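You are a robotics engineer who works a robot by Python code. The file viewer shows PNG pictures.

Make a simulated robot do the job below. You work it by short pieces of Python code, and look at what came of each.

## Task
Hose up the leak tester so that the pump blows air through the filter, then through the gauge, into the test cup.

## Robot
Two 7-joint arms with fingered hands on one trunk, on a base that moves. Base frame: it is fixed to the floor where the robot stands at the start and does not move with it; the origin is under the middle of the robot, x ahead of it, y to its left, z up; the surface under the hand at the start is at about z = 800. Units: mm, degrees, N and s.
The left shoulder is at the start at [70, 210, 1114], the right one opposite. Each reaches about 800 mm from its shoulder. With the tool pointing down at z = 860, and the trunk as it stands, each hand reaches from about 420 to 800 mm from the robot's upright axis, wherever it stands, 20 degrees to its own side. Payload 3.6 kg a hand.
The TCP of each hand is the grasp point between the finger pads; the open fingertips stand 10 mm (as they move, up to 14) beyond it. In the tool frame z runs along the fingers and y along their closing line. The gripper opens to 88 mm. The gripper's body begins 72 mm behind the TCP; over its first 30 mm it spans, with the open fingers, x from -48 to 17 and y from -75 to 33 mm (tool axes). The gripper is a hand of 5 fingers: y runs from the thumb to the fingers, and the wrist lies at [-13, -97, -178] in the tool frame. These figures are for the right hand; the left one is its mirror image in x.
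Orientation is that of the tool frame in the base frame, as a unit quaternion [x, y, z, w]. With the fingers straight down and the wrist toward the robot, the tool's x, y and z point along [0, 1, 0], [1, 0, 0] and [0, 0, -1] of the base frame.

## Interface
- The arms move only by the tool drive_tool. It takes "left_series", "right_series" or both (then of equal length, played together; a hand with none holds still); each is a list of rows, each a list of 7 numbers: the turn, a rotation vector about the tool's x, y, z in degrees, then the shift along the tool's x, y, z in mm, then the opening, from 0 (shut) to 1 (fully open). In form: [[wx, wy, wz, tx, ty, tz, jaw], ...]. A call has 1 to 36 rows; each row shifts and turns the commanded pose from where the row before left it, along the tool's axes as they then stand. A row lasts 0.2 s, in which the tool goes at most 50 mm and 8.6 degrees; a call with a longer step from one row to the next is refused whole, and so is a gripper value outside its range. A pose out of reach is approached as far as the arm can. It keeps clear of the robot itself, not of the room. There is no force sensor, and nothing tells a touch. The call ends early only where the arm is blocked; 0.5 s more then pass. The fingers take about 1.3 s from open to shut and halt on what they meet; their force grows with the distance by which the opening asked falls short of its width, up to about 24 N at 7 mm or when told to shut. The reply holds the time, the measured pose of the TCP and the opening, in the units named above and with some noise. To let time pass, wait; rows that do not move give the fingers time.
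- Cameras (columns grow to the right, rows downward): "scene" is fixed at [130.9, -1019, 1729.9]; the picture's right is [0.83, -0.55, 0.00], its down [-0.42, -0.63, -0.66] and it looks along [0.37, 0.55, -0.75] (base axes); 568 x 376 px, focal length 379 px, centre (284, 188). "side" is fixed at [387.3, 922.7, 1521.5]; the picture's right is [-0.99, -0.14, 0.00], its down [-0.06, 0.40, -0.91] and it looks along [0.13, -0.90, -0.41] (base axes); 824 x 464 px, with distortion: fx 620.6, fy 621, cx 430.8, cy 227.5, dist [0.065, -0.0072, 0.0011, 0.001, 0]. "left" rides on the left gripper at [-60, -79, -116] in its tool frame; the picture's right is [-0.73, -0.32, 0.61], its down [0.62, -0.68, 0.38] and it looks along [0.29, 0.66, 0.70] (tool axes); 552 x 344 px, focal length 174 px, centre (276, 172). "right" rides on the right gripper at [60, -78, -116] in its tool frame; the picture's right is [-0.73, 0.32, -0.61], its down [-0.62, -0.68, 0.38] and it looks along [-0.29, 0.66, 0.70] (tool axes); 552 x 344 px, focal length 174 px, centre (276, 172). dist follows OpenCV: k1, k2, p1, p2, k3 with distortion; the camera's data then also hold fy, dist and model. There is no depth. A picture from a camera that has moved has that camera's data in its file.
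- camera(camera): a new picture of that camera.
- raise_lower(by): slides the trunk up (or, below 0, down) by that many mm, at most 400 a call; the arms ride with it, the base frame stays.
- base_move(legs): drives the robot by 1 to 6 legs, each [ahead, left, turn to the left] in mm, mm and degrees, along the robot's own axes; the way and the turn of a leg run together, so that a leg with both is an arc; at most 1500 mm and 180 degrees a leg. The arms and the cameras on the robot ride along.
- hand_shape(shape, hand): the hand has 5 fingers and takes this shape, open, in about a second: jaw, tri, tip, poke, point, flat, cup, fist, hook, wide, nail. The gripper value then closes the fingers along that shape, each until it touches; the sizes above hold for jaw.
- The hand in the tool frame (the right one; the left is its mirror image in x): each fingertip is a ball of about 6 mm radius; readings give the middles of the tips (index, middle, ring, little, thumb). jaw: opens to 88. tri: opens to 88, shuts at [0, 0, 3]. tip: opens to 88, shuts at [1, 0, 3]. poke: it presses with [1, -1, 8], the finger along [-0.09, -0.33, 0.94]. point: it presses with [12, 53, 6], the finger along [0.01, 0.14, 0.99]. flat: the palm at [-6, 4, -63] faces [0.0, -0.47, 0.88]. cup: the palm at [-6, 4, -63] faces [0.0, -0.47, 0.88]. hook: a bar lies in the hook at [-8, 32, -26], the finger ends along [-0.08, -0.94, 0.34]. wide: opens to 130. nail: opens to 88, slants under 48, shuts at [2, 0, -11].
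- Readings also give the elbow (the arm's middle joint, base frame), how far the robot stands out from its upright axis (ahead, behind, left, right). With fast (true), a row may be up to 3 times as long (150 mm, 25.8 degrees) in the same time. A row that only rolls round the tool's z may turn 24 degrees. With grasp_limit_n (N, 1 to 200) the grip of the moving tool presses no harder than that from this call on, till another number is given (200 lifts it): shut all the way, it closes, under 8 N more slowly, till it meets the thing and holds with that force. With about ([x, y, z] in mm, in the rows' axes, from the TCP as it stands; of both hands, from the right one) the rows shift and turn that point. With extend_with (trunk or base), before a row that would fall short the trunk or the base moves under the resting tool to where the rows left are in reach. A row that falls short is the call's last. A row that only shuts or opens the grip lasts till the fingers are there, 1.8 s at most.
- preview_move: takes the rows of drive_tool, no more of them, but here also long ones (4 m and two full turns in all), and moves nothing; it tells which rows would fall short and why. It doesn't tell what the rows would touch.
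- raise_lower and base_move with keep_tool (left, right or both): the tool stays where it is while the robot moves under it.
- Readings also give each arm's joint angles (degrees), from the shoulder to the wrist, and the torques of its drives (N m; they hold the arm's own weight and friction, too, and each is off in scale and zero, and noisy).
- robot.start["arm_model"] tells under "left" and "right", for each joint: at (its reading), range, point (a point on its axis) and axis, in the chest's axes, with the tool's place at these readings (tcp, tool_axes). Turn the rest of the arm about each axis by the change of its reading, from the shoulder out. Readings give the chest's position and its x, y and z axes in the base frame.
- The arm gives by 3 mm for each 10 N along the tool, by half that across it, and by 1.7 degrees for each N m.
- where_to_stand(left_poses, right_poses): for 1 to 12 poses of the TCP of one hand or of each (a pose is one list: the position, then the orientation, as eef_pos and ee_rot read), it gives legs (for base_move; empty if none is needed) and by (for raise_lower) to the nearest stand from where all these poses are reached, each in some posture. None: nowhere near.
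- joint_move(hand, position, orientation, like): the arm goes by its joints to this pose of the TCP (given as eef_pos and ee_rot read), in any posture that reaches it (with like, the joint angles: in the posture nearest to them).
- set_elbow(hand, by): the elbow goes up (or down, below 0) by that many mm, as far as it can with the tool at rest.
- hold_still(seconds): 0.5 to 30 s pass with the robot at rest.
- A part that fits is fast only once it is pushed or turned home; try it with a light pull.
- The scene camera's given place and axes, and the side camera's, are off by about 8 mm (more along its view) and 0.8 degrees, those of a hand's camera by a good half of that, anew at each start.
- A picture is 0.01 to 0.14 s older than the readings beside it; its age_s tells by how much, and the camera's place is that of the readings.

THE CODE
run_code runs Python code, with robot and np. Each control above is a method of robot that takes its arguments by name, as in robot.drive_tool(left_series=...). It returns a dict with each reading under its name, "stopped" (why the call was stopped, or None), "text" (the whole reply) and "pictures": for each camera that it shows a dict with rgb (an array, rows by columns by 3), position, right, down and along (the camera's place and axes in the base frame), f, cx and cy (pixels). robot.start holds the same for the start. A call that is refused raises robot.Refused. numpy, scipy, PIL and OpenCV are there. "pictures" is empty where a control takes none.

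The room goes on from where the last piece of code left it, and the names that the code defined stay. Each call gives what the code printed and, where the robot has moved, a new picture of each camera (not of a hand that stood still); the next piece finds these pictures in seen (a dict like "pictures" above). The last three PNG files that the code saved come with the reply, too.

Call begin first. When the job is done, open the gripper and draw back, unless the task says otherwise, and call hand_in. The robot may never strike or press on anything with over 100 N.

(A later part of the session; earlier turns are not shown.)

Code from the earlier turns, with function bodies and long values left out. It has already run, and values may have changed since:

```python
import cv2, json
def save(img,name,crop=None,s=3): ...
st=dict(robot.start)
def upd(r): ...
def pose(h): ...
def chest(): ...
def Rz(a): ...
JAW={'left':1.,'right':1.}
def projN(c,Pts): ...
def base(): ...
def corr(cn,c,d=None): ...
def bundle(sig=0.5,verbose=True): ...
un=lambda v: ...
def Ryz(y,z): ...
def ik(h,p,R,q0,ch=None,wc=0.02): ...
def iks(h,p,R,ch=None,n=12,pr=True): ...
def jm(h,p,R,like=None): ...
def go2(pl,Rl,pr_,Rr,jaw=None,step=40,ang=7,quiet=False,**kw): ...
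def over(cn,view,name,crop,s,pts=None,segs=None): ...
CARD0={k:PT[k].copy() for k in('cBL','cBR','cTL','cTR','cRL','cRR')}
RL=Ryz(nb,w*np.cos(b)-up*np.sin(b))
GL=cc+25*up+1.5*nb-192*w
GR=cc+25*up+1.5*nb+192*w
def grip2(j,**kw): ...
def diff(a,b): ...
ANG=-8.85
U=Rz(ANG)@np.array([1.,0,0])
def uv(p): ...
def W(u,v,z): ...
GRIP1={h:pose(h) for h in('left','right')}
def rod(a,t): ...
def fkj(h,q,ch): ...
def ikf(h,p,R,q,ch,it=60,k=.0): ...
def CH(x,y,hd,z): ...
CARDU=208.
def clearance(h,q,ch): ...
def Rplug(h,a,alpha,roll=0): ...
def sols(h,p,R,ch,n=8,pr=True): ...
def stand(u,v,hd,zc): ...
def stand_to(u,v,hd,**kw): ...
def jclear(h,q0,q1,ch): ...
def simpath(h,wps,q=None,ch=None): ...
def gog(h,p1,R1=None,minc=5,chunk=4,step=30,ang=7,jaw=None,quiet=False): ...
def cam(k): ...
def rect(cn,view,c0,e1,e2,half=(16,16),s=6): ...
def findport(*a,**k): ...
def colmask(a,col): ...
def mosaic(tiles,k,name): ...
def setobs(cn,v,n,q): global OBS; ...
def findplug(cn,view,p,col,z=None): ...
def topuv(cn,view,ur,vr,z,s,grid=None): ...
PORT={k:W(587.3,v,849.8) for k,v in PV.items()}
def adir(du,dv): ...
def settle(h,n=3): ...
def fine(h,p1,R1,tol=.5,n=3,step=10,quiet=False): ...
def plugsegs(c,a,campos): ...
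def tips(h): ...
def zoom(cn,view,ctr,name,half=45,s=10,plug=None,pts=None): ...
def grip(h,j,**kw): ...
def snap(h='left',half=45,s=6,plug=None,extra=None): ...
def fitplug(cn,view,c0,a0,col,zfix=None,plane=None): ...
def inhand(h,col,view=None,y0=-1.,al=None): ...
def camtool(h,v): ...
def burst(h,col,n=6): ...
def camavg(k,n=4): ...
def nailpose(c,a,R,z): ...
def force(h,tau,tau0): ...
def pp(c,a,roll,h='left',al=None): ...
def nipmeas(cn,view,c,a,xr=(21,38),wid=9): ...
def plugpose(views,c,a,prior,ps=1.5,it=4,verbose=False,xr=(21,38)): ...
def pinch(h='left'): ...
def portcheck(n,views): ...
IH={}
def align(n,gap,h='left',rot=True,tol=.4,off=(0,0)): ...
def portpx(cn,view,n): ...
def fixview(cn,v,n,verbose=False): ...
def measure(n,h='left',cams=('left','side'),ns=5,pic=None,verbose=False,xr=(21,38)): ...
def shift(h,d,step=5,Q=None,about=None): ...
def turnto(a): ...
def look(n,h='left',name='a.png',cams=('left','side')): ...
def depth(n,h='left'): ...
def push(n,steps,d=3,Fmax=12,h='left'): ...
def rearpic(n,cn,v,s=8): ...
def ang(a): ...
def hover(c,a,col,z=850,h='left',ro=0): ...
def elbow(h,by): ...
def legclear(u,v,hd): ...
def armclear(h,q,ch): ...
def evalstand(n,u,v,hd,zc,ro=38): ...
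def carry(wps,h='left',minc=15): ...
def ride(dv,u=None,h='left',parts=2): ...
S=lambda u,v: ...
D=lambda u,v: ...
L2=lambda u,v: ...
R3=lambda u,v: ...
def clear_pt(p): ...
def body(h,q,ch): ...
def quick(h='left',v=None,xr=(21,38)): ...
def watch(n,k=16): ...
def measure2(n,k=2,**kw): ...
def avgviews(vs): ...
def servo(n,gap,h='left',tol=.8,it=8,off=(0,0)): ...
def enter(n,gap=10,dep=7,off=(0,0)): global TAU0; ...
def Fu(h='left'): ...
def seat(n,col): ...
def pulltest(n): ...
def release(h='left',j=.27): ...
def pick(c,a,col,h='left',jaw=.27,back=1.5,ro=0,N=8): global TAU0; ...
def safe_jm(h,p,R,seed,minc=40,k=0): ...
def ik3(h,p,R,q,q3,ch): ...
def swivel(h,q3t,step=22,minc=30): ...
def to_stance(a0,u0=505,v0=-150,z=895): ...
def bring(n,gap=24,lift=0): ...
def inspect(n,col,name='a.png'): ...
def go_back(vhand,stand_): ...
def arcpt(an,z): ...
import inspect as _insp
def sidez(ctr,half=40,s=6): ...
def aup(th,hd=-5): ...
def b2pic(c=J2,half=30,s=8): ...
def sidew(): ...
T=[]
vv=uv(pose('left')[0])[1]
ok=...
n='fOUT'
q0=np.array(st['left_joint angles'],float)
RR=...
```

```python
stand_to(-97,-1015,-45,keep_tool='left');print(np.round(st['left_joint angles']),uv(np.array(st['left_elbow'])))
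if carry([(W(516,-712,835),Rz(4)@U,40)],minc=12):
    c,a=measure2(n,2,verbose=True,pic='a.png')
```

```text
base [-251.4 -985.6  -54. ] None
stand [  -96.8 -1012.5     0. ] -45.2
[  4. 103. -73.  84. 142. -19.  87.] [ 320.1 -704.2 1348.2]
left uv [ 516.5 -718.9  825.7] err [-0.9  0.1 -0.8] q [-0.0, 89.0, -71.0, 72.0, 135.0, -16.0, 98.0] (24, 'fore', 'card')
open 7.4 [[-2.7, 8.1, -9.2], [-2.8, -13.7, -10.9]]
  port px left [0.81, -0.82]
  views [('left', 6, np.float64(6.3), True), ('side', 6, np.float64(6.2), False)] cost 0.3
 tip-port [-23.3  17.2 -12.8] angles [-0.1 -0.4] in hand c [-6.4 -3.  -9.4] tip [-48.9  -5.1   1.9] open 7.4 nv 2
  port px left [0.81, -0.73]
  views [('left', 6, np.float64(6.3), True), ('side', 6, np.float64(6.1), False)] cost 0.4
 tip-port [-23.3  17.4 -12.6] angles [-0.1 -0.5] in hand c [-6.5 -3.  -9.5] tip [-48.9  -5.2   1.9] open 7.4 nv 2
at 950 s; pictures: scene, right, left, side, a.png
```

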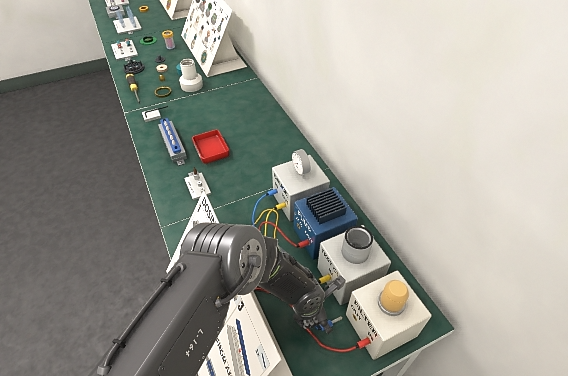

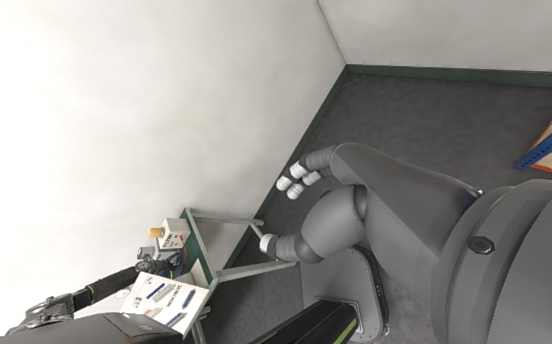

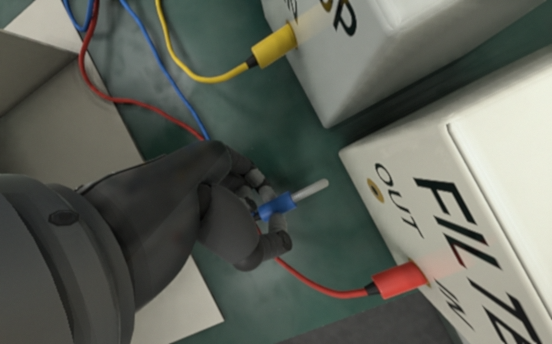

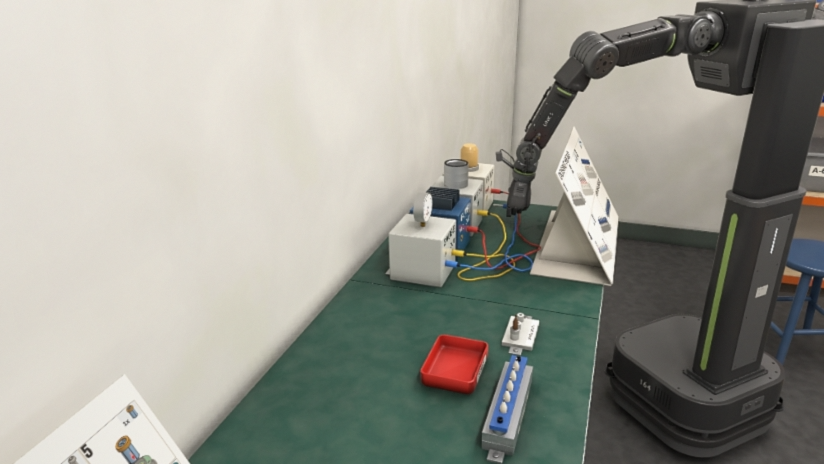

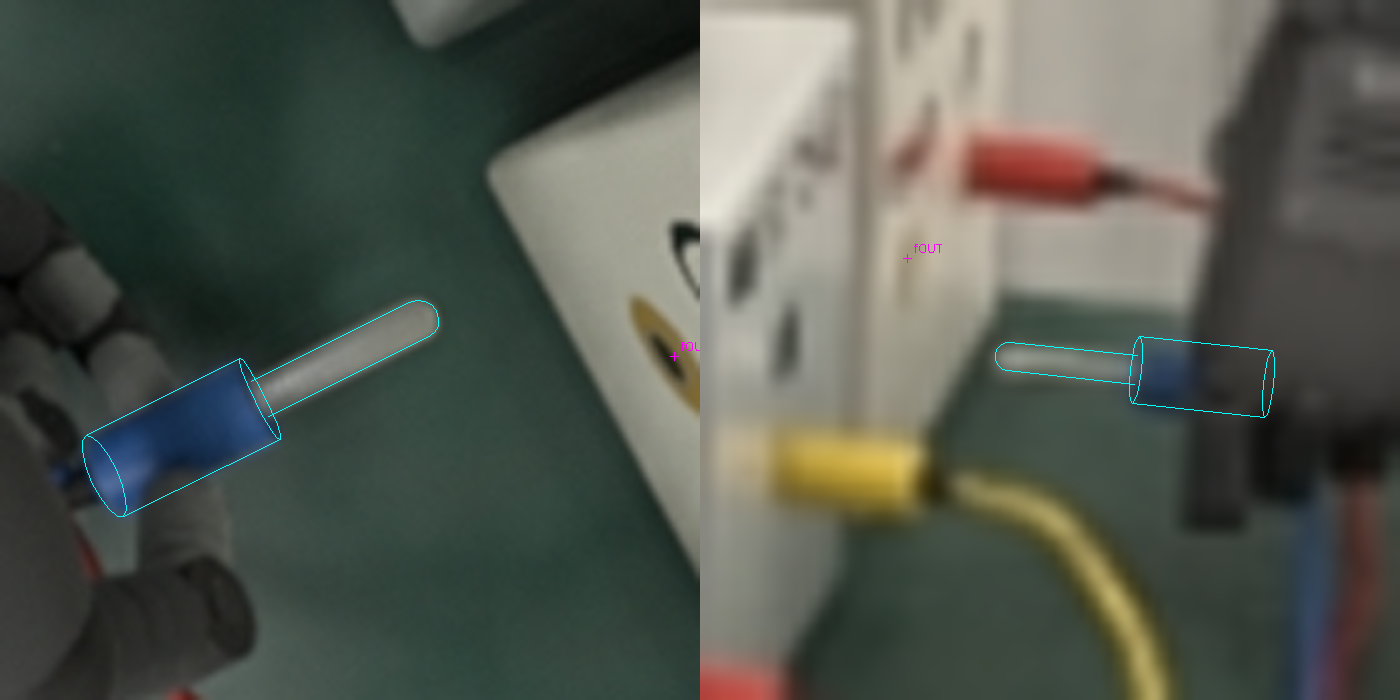

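```python
p,R=pose('left');a=R@IH['a'];R1=turnto(a)@R
p1=PORT[n]+37*U-R1@(IH['c']+44*IH['a']);o=simpath('left',[(p1,R1)]);print(o)
print([(n_,uv(c_).round(),round(min(clear_pt(c_).values())-r_)) for n_,c_,r_ in body('left',o['q'],chest()) if n_ in('cam','palm','flange')])
if bring(n,22):
    print(enter(n))
```

```text
{'q': [8.0, 84.0, -65.0, 61.0, 122.0, -29.0, 105.0], 'clear': (13, 'palm', 'box'), 'margin': 37, 'err': np.float64(0.1)}
[('flange', array([ 532., -708.,  975.]), 38), ('cam', array([ 610., -717., 1002.]), 18), ('palm', array([ 540., -706.,  912.]), 15)]
left uv [ 518.1 -734.4  839.9] err [0.7 0.6 0.2] q [-0.0, 92.0, -69.0, 78.0, 125.0, -15.0, 110.0] (31, 'fore', 'card')
  servo [-12.3   1.    0.9] est [-12.3   1.    0.9] [ 0.4 -0.4]
  servo [ 0.5 -0.7 -0.1] est [ 0.3 -0.5 -0.1] [ 0.2 -0.3]
  servo [ 0.4 -0.5  0.4] est [ 0.2 -0.4  0.1] [ 0.3 -0.3]
 rigid tip-port [ 6.7 -0.3 -0.1] open 7.4 [[-2.7, 8.1, -9.2], [-2.8, -13.7, -10.9]] F [ 0.9  0.6 -1.5] q [2.0, 89.0, -66.0, 70.0, 125.0, -21.0, 107.0]
True
at 954 s; pictures: scene, left, side, a.png
```

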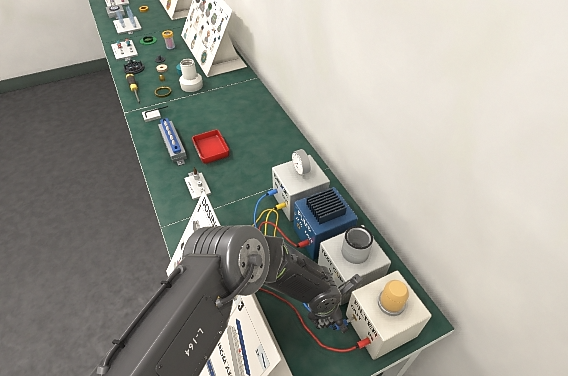

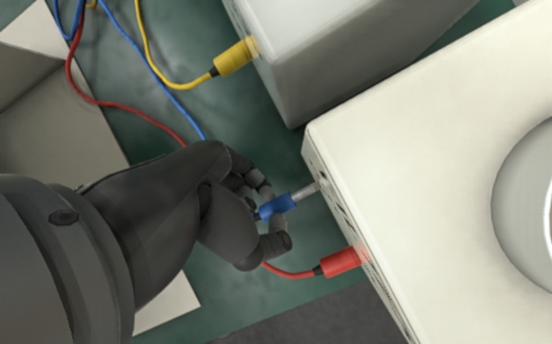

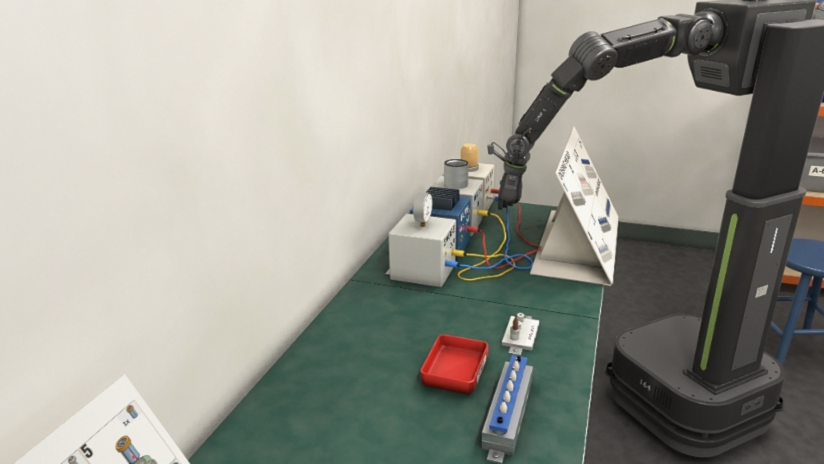

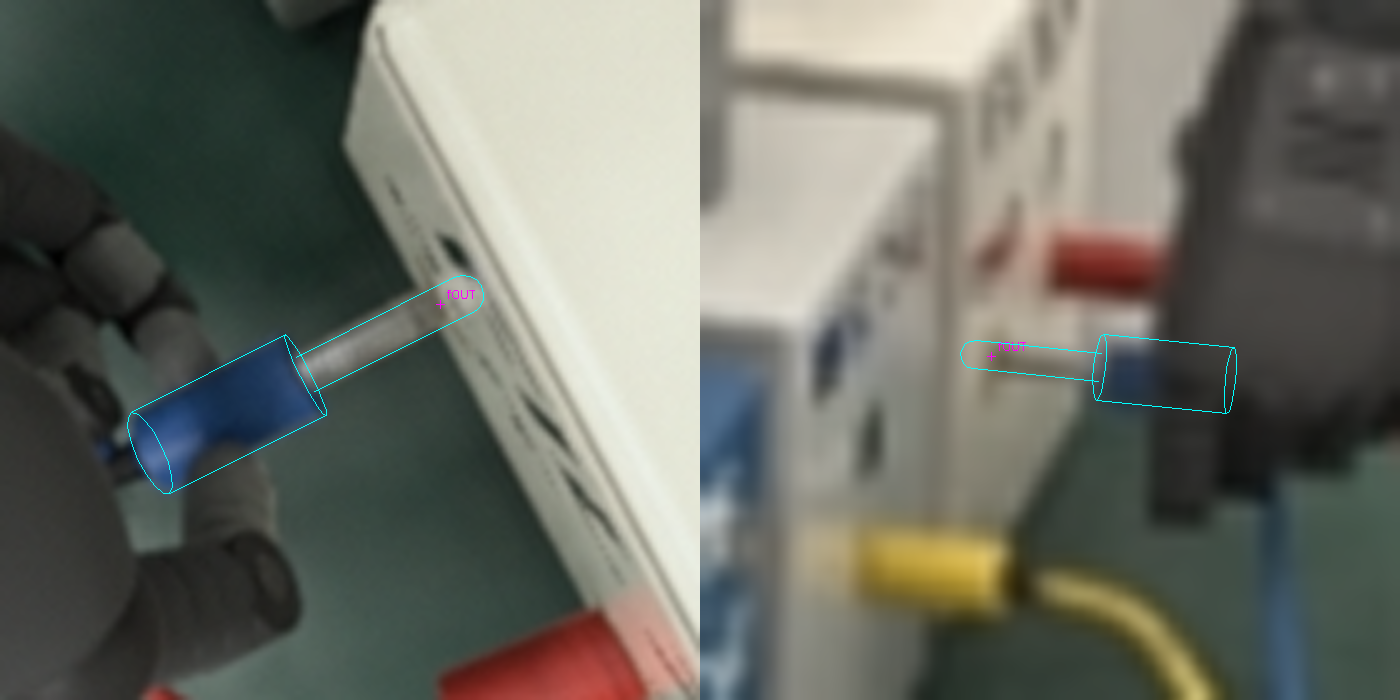

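```python
seat(n,'b')
```

```text
[11.2  0.2 -0.6] F [0.3 0.1 1.1] open 7.4 [[-2.7, 8.1, -9.2], [-2.8, -13.7, -10.9]]
   [12.8 -0.9  0.1] F [ 2.  -0.1  0.6] open 7.8 [[-2.7, 8.1, -9.2], [-1.1, -12.5, -12.0]]
   [16.  -0.5  0. ] F [1.9 0.2 1. ] open 6.7 [[-2.7, 8.1, -9.2], [-1.1, -12.5, -12.0]]
   [19.2 -1.2 -0.3] F [1.5 0.3 2. ] open 6.7 [[-2.7, 8.1, -9.2], [-1.1, -12.5, -12.0]]
   [20.3 -0.6 -0.2] F [3.6 0.7 1.8] open 5.9 [[-2.7, 8.1, -9.2], [-0.8, -12.1, -11.6]]
   [22.4  0.5 -1.2] F [6.2 0.5 2.6] open 5.9 [[-2.7, 8.1, -9.2], [0.1, -11.8, -11.0]]
   [23.5  0.5  0.3] F [7.  0.6 3.7] open 5.9 [[-2.7, 8.1, -9.2], [0.1, -10.6, -12.4]]
   [25.7  0.9 -0.8] F [8.6 1.2 3.5] open 5.9 [[-2.7, 8.1, -9.2], [0.7, -10.9, -12.0]]
   [28.3 -1.5  0.9] F [7.7 1.8 2.6] open 5.9 [[-2.7, 8.1, -9.2], [0.7, -10.9, -12.0]]
   [30.2 -1.  -0.1] F [8.6 1.3 2.8] open 6.0 [[-2.7, 8.1, -9.2], [1.6, -11.3, -12.5]]
   [33.3 -0.8 -0.3] F [7.  0.6 3. ] open 6.0 [[-2.7, 8.1, -9.2], [1.2, -11.0, -12.3]]
   [35.8 -0.4 -0.4] F [ 6.6 -0.1  3.9] open 6.0 [[-2.7, 8.1, -9.2], [1.2, -11.0, -12.3]]
   [36.  -0.4 -0.5] F [7.9 0.6 2.5] open 6.1 [[-2.7, 8.1, -9.2], [1.2, -11.0, -12.3]]
   [36.7 -0.3 -1.2] F [9.3 0.2 3.4] open 6.1 [[-2.7, 8.1, -9.2], [2.4, -11.5, -12.5]]
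   [36.9 -0.5 -0.3] F [10.6  1.8  3.8] open 6.1 [[-2.7, 8.1, -9.2], [2.8, -10.6, -12.4]]
   [37.8 -0.8 -0.1] F [11.7  1.4  4.3] open 6.4 [[-2.7, 8.1, -9.2], [2.8, -10.6, -12.4]]
clear (12, 'palm', 'box')
at 974 s; pictures: scene, right, left, side, b.png
```

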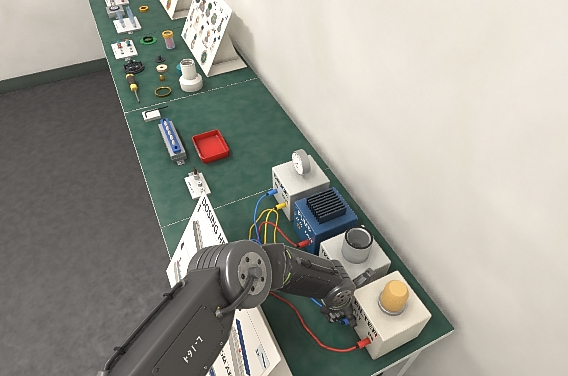

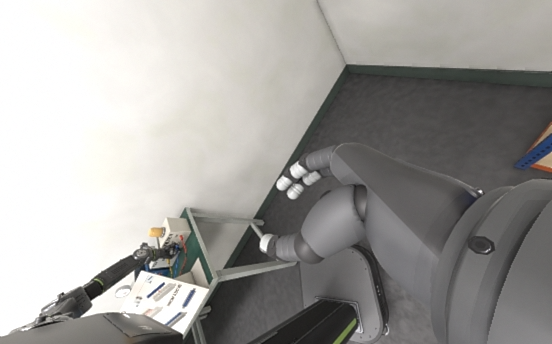

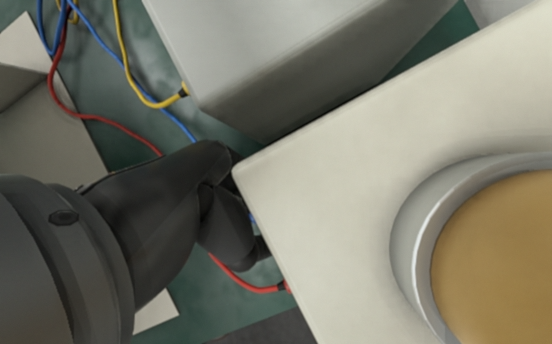

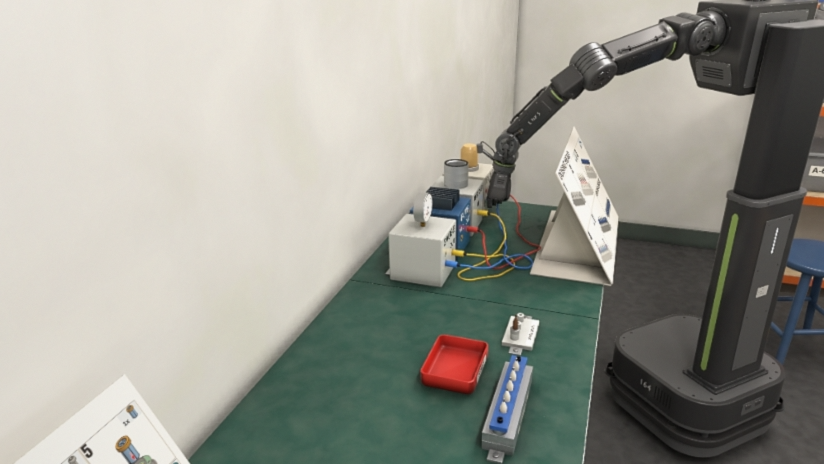

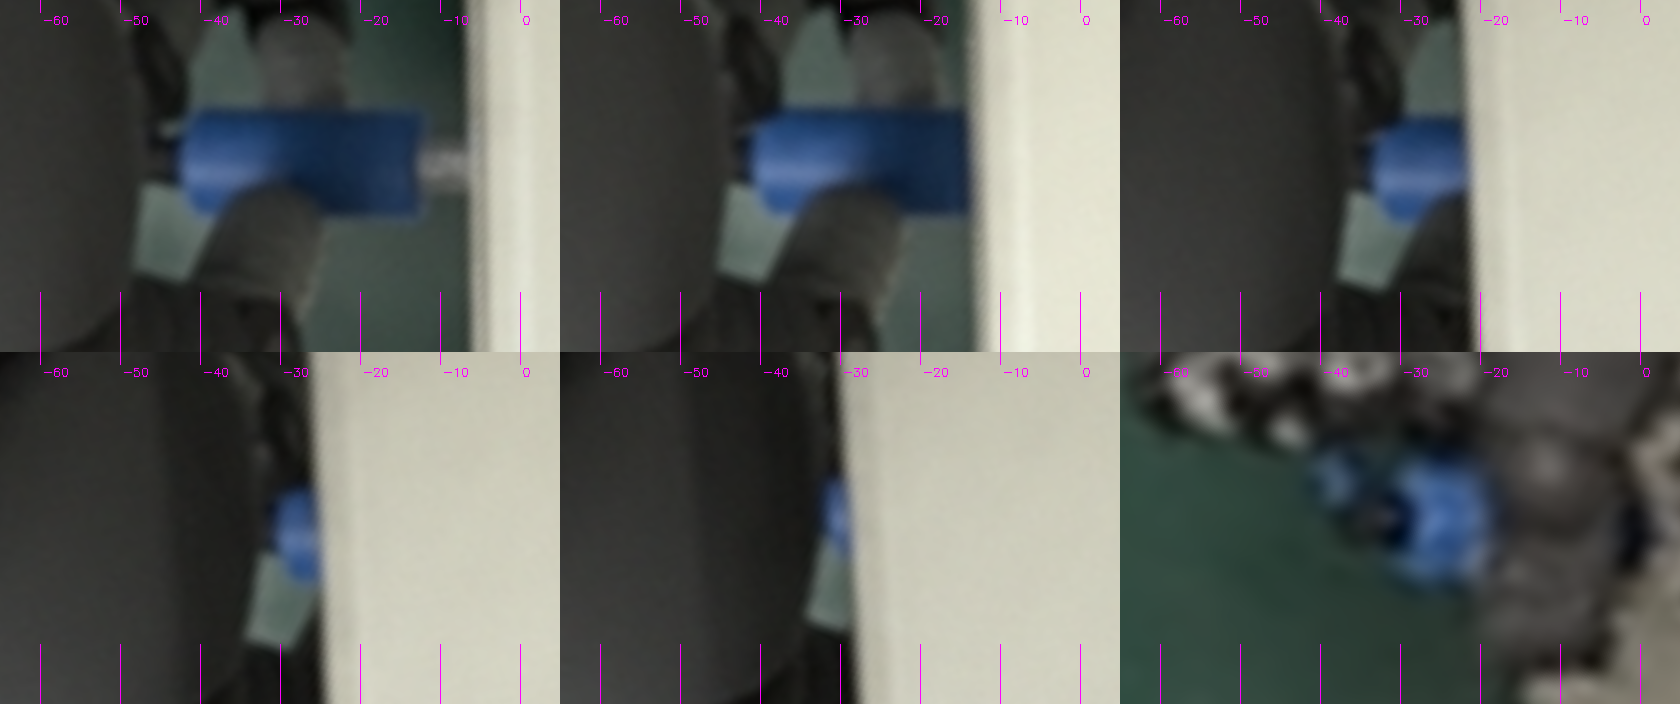

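```python
push(n,1,d=1.3,Fmax=99)
pulltest(n)
release()
inspect(n,'b')
```

```text
[39.8  0.7 -0.3] F [11.9  2.   5.4] open 6.1 [[-2.7, 8.1, -9.2], [3.5, -10.6, -13.3]]
   [39.3  0.8 -0.4] F [9.1 1.5 3. ] open 6.1 [[-2.7, 8.1, -9.2], [2.7, -11.1, -13.0]]
   [38.1  0.2 -0.6] F [6.2 0.4 1.7] open 6.1 [[-2.7, 8.1, -9.2], [2.7, -11.1, -13.0]]
   [36.7 -0.5 -0.8] F [ 3.2 -0.6  0.2] open 6.1 [[-2.7, 8.1, -9.2], [0.9, -10.8, -13.5]]
   [36.3 -0.5 -0.6] F [ 1.5 -0.6  0.9] open 6.2 [[-2.7, 8.1, -9.2], [0.9, -10.8, -13.5]]
   [34.9 -0.9  0.3] F [ 0.9 -0.8 -0.5] open 6.1 [[-4.3, 8.3, -9.6], [1.2, -13.3, -11.9]]
   [35.3 -0.7 -0.4] F [-2.  -0.7 -0.9] open 5.6 [[-3.0, 6.8, -10.0], [0.1, -12.4, -12.3]]
[ 521.9 -714.7  885. ] [  0. 100. -72.  81. 142. -16.  95.] (56, 'fore', 'card')
at 987 s; pictures: scene, right, left, side, a.png
```

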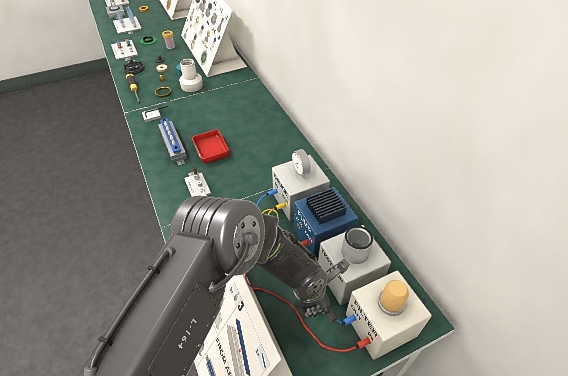

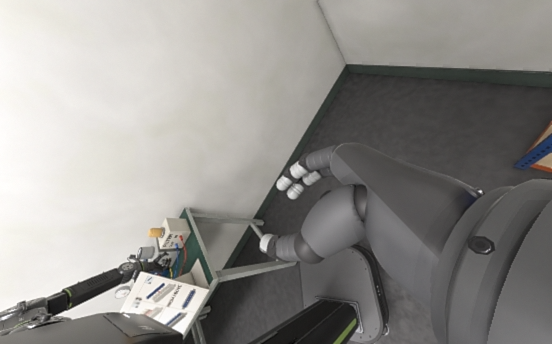

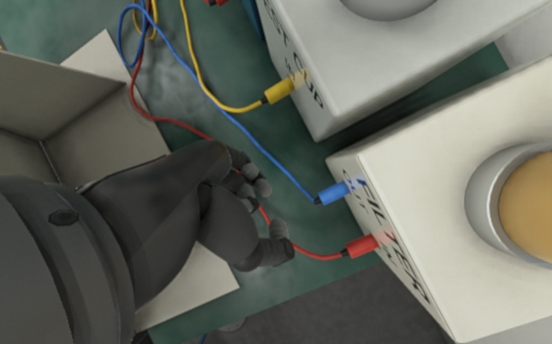

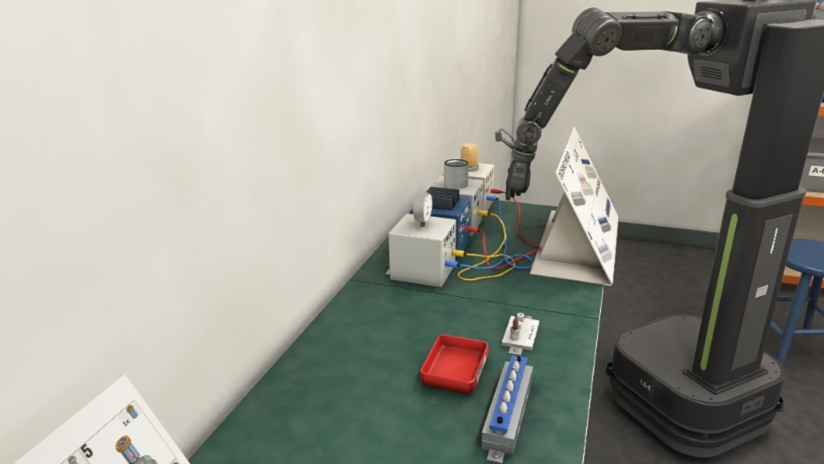

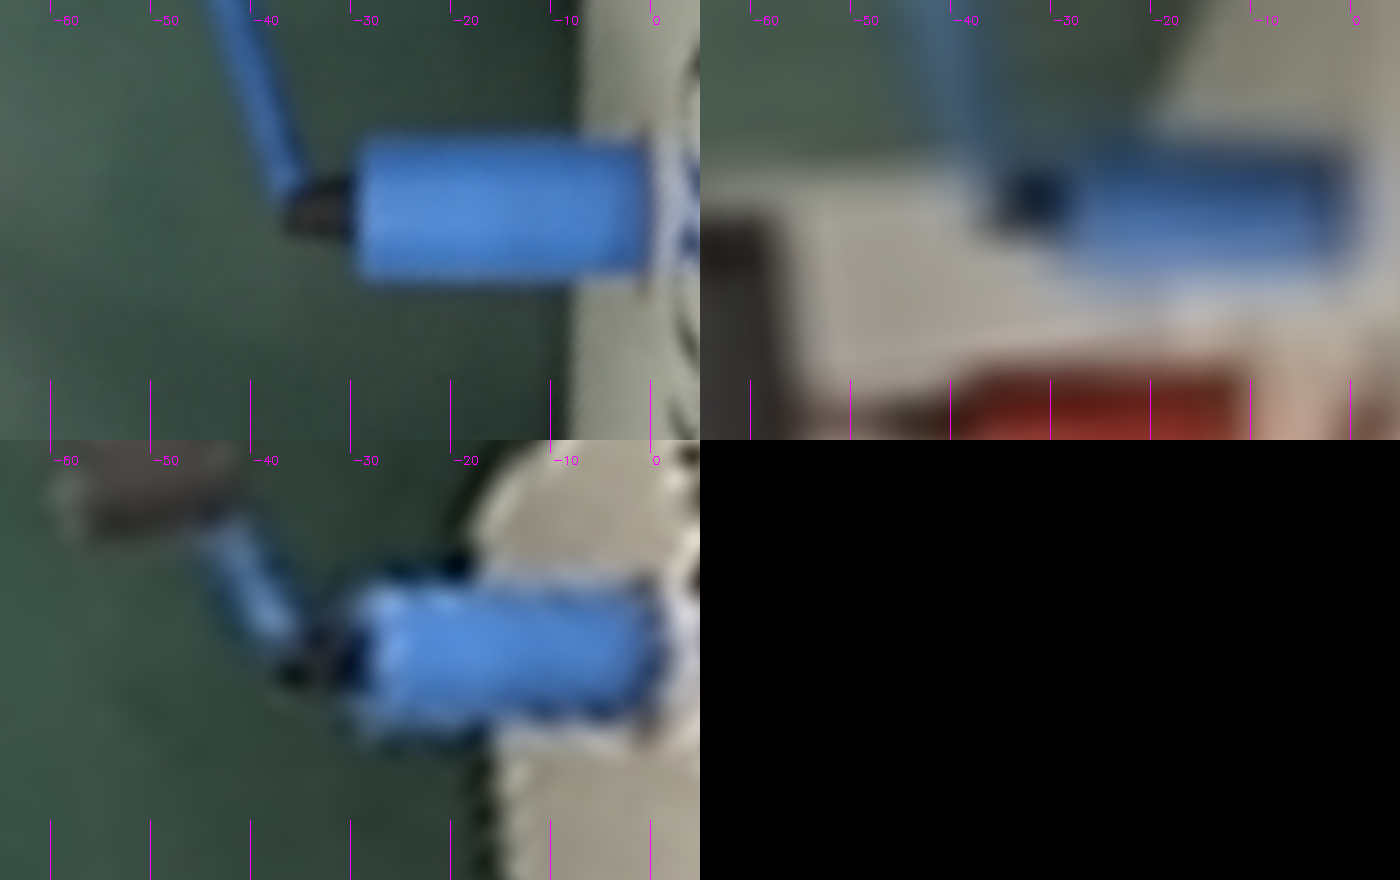

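```python
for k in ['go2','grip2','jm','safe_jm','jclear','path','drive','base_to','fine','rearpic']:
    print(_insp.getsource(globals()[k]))
print('CARD0',CARD0)
print('GL',GL,uv(GL),'\n',RL.round(3),'\nGR',GR,uv(GR),'\n',RR.round(3))
for h in GRIP1: print(h,GRIP1[h][0],uv(GRIP1[h][0]),'\n',GRIP1[h][1].round(3))
print(CARDU,JAW,np.round(st['right_joint angles']),st['right_opening'])
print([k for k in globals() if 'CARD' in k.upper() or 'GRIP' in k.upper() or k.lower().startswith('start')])
```

```text
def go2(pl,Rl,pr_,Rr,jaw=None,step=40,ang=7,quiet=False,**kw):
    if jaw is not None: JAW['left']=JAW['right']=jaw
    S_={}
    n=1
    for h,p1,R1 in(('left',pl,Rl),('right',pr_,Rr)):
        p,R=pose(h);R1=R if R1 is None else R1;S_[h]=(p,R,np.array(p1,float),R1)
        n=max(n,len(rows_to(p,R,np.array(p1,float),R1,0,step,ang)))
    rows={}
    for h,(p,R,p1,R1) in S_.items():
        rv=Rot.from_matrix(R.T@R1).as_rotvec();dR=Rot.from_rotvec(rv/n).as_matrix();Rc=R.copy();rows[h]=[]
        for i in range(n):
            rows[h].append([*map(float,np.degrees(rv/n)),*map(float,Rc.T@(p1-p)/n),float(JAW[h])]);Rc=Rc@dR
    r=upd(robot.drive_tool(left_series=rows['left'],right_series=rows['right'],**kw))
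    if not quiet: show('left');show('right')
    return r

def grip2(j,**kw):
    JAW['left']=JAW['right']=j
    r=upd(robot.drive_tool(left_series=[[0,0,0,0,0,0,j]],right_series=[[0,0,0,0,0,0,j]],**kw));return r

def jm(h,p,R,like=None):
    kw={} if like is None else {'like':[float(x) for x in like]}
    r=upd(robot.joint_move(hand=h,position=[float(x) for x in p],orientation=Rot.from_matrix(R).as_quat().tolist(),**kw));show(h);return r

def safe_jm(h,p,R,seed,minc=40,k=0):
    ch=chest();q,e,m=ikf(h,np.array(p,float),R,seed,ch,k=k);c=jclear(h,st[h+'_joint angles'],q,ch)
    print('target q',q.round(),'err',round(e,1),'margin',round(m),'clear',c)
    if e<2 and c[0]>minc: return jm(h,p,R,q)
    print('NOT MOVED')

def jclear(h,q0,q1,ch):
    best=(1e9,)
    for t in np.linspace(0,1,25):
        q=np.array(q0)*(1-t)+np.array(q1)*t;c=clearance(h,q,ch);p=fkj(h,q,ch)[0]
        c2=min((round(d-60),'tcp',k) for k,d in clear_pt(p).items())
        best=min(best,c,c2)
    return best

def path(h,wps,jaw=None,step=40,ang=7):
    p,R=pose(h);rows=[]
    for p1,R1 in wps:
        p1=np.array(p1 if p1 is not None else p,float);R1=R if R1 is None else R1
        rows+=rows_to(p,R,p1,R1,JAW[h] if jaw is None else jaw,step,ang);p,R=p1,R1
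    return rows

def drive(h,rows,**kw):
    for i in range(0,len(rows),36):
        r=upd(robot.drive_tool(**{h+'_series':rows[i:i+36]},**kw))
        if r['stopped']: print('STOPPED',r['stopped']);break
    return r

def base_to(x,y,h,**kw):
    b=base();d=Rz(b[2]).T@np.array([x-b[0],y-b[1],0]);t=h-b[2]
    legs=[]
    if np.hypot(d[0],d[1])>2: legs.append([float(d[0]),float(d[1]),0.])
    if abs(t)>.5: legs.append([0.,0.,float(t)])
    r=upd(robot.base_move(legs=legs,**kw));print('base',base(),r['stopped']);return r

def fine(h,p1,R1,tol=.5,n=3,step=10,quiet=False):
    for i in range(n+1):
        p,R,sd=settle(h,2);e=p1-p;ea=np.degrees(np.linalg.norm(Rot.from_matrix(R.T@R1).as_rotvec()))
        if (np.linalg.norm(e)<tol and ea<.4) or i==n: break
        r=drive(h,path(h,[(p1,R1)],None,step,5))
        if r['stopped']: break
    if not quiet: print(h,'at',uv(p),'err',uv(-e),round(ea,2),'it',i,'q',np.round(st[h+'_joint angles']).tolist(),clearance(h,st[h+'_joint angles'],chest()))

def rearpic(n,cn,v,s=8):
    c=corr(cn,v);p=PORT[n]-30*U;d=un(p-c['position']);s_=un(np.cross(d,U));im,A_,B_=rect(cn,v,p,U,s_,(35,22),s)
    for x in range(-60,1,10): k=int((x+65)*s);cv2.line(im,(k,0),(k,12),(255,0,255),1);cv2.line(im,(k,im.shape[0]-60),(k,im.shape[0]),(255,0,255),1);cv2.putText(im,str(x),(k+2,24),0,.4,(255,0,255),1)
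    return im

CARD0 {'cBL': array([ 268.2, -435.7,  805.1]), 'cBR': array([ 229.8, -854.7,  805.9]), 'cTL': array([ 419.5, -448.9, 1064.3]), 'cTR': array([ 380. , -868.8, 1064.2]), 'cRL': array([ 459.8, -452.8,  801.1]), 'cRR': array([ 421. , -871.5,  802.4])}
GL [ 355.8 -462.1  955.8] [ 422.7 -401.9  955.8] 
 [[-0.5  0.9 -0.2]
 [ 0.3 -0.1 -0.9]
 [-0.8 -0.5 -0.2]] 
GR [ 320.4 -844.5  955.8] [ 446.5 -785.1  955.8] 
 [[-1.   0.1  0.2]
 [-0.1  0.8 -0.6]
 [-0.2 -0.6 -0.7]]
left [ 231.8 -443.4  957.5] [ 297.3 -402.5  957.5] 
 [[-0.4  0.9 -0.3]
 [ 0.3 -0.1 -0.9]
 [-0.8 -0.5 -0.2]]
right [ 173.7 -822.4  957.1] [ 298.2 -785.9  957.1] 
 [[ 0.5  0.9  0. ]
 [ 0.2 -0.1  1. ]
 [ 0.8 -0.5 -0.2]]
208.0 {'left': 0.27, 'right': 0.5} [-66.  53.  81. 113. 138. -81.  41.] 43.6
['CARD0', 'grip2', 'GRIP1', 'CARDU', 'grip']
at 987 s; pictures: none, as the robot has not moved
```

```python
def insp(names):
    v=cam('left');out=[]
    for n_ in names:
        im=rearpic(n_,'left',v,8);cv2.putText(im,n_,(8,60),0,.9,(255,255,255),2);out.append(im)
    return out
T=[]
ok=gog('left',*pp(W(528,-745,925),U,38),minc=15);T+=insp(['fIN','fOUT'])
stand_to(-106,-1010,-42,keep_tool='left')
if ok: ok=ride(190,-106,parts=1);T+=insp(['cup','pOUT'])
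if ok: ok=ride(250,-106,parts=1);T+=insp(['gOUT','gIN'])
mosaic(T,3,'a.png')
```

```text
left uv [ 529.2 -752.5  918.2] err [ 0.4 -0.7  1.9] q [-11.0, 107.0, -58.0, 89.0, 128.0, -16.0, 110.0] (81, 'wrist', 'card')
base [-263.6 -984.9  -51.1] None
stand [ -108.9 -1013.7     0. ] -42.2
ride clear (80, 'fore', 'card') leg 23
base [-239.9 -797.8  -50.6] None
[ 528.9 -562.1  916.5] 23.9
ride clear (76, 'palm', 'box') leg 30
base [-187.2 -549.9  -50.8] None
[ 539.  -316.   917.6] 23.9
at 994 s; pictures: scene, right, left, side, a.png
```

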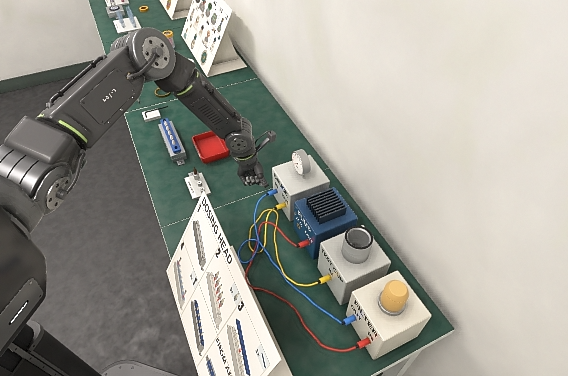

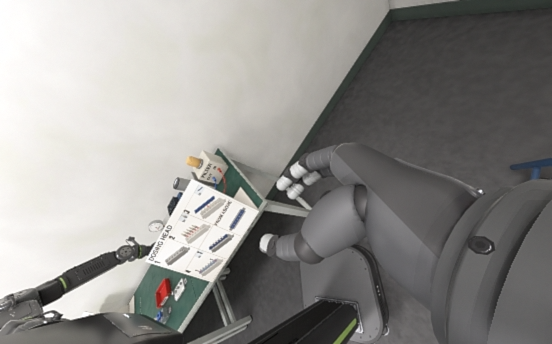

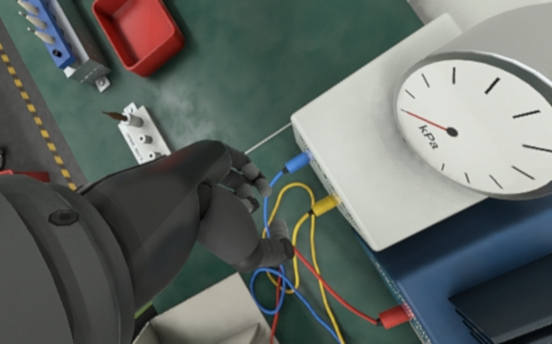

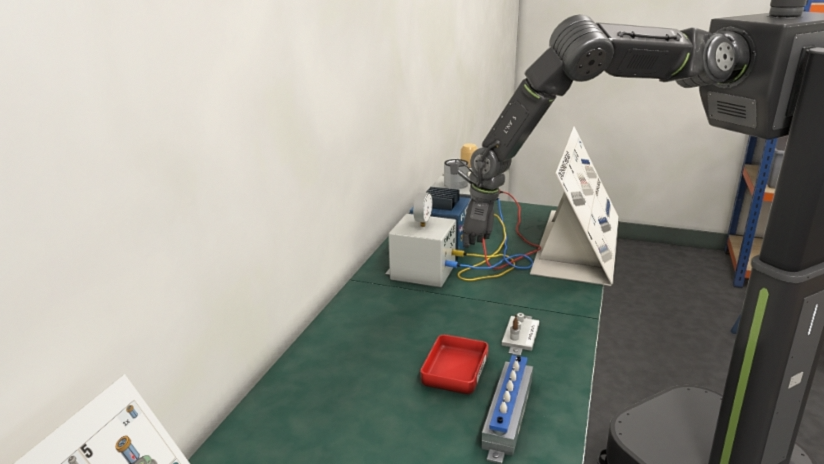

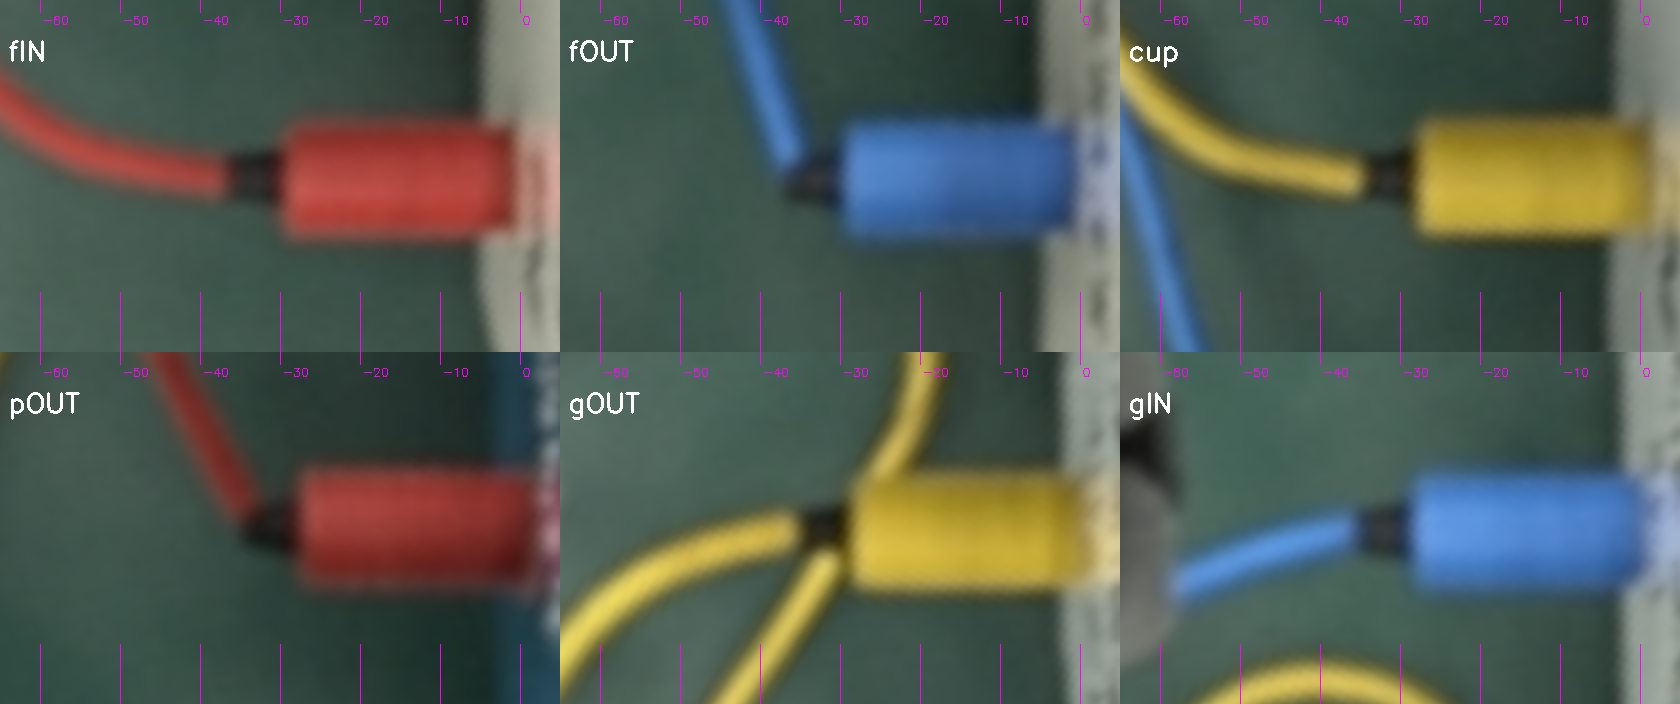

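```python
GL1,RL1=GRIP1['left'];GR1,RR1=GRIP1['right']
d0=GR-GL;d1=GR1-GL1
yaw01=np.degrees(np.arctan2(d1[1],d1[0])-np.arctan2(d0[1],d0[0]));print('yaw',yaw01,np.linalg.norm(d0),np.linalg.norm(d1))
M0=(GL+GR)/2;M1=(GL1+GR1)/2;M1[2]=M0[2]
CARD1={k:M1+Rz(yaw01)@(p_-M0) for k,p_ in CARD0.items()}
for k in CARD1: print(k,uv(CARD0[k]),uv(CARD1[k]))
s=camavg('side');sc=camavg('scene')
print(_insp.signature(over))
a1=over('side',s,None,(510,110,650,300),5,CARD1,None);a2_=over('scene',sc,None,(150,180,310,376),5,CARD1,None)
save(a1,'a.png',s=1);save(a2_,'b.png',s=1)
```

```text
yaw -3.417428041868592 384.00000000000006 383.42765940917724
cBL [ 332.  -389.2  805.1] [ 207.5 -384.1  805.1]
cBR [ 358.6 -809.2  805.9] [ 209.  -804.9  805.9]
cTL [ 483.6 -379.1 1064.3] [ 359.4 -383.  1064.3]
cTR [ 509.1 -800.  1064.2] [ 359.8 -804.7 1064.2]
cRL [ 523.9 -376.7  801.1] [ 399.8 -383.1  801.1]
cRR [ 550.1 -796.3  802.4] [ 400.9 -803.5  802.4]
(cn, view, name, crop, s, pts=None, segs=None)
at 994 s; pictures: a.png, b.png
```

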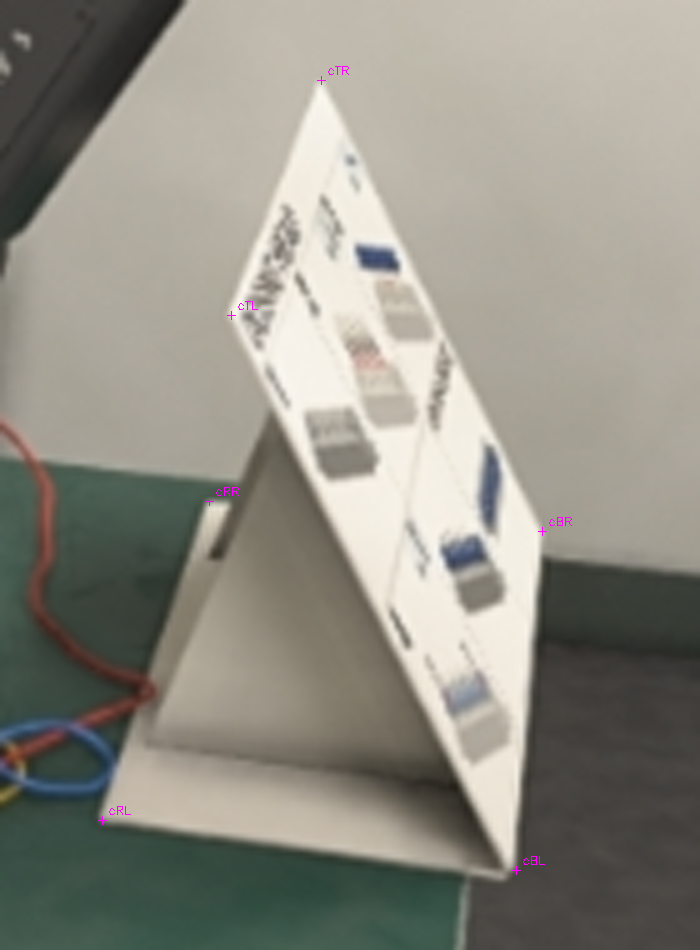

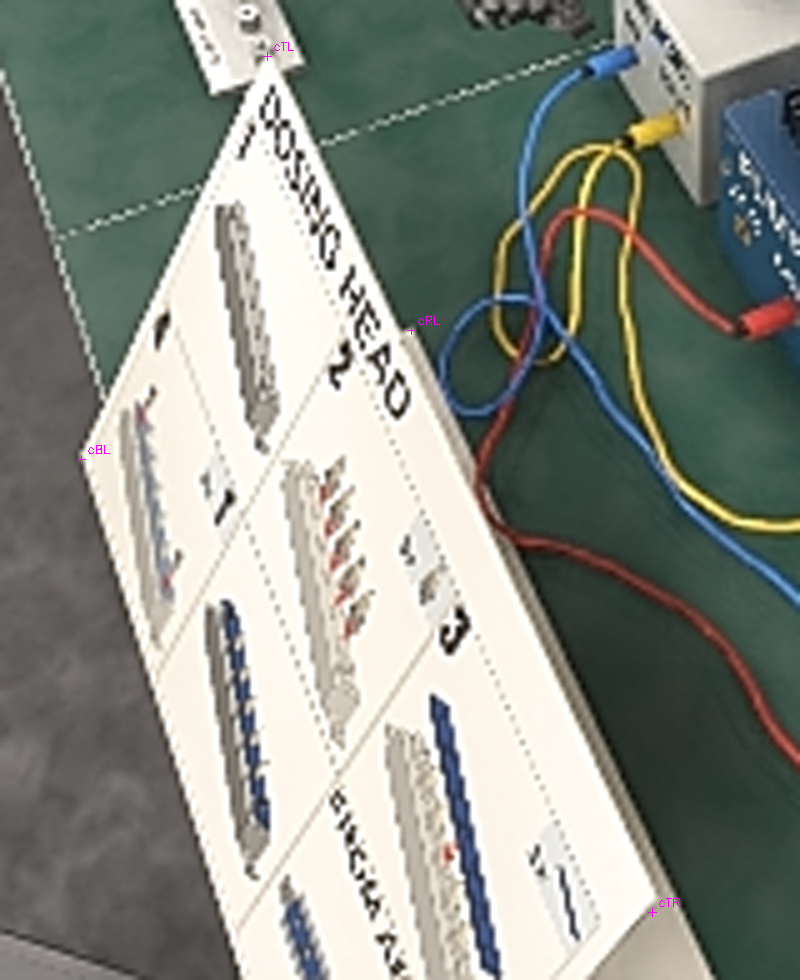

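```python
ok=gog('left',*pp(W(500,-260,1000),aup(8),38),minc=15)
if ok: ok=gog('left',*pp(W(500,-200,1120),aup(25),38),minc=15)
upd(robot.hand_shape(shape='tri',hand='left'));grip('left',.5,grasp_limit_n=200);print(st['left_opening'])
LK={'right':[50,76,-46,93,130,-57,47],'left':[52,72,-45,87,130,-63,45]}
chE=CH(-199,-621,-4.4,1310)
wv=un((GL1-GR1)*[1,1,0])
RR0=Rz(-yaw01)@RR1;RL0=Rz(-yaw01)@RL1
for h,p1,R1,p0,R0,sg in(('left',GL1,RL1,GL,RL0,1),('right',GR1,RR1,GR,RR0,-1)):
    q=LK[h]
    for nm,p,R in(('high',np.r_[(p1+sg*70*wv)[:2],1220],R1),('out',p1+sg*70*wv,R1),('grip',p1,R1),('home',p0,R0),('home out',p0+sg*70*wv,R0),('home high',np.r_[(p0+sg*70*wv)[:2],1220],R0)):
        q,e,m=ikf(h,p,R,q,chE);print(h,nm,q.round(),round(e,1),round(m),clearance(h,q,chE))
```

```text
left uv [ 500.7 -266.9  991.2] err [-0.7  0.  -0.3] q [12.0, 118.0, -79.0, 101.0, 131.0, -11.0, 95.0] (139, 'knuckle', 'box')
left uv [ 503.  -207.2 1113.2] err [-0.9 -0.   0.8] q [44.0, 135.0, -93.0, 104.0, 133.0, -16.0, 79.0] (219, 'knuckle', 'tops')
43.7
left high [ 39.  94. -44. 110. 149. -51.  35.] 0.0 15 (165, 'knuckle', 'card')
left out [ 26.  72. -62.  86. 156. -43.  -4.] 0.0 8 (95, 'knuckle', 'card')
left grip [ 28.  69. -67.  97. 150. -31.   3.] 0.1 14 (27, 'knuckle', 'card')
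left home [ 43.  52. -69.  71. 142. -39.  13.] 0.0 22 (79, 'palm', 'card')
left home out [ 43.  52. -65.  58. 146. -52.   6.] 0.2 18 (115, 'knuckle', 'table')
left home high [ 70.  70. -66.  86. 134. -57.  45.] 0.1 24 (168, 'knuckle', 'card')
right high [ 41. 107. -52. 129. 153. -31.  36.] 0.0 11 (159, 'knuckle', 'card')
right out [  6.  77. -50. 104. 164. -24.  -9.] 0.3 0 (86, 'knuckle', 'card')
right grip [ 25.  73. -72. 111. 164. -10.  -8.] 0.2 0 (18, 'knuckle', 'card')
right home [ 56.  54. -91.  76. 164. -29.   2.] 0.0 0 (94, 'flange', 'card')
right home out [ 52.  58. -86.  69. 164. -40.  -1.] 0.1 0 (143, 'knuckle', 'box')
right home high [ 125.   70. -138.   95.  164.  -41.   29.] 0.0 0 (175, 'knuckle', 'card')
at 1001 s; pictures: scene, left, side
```

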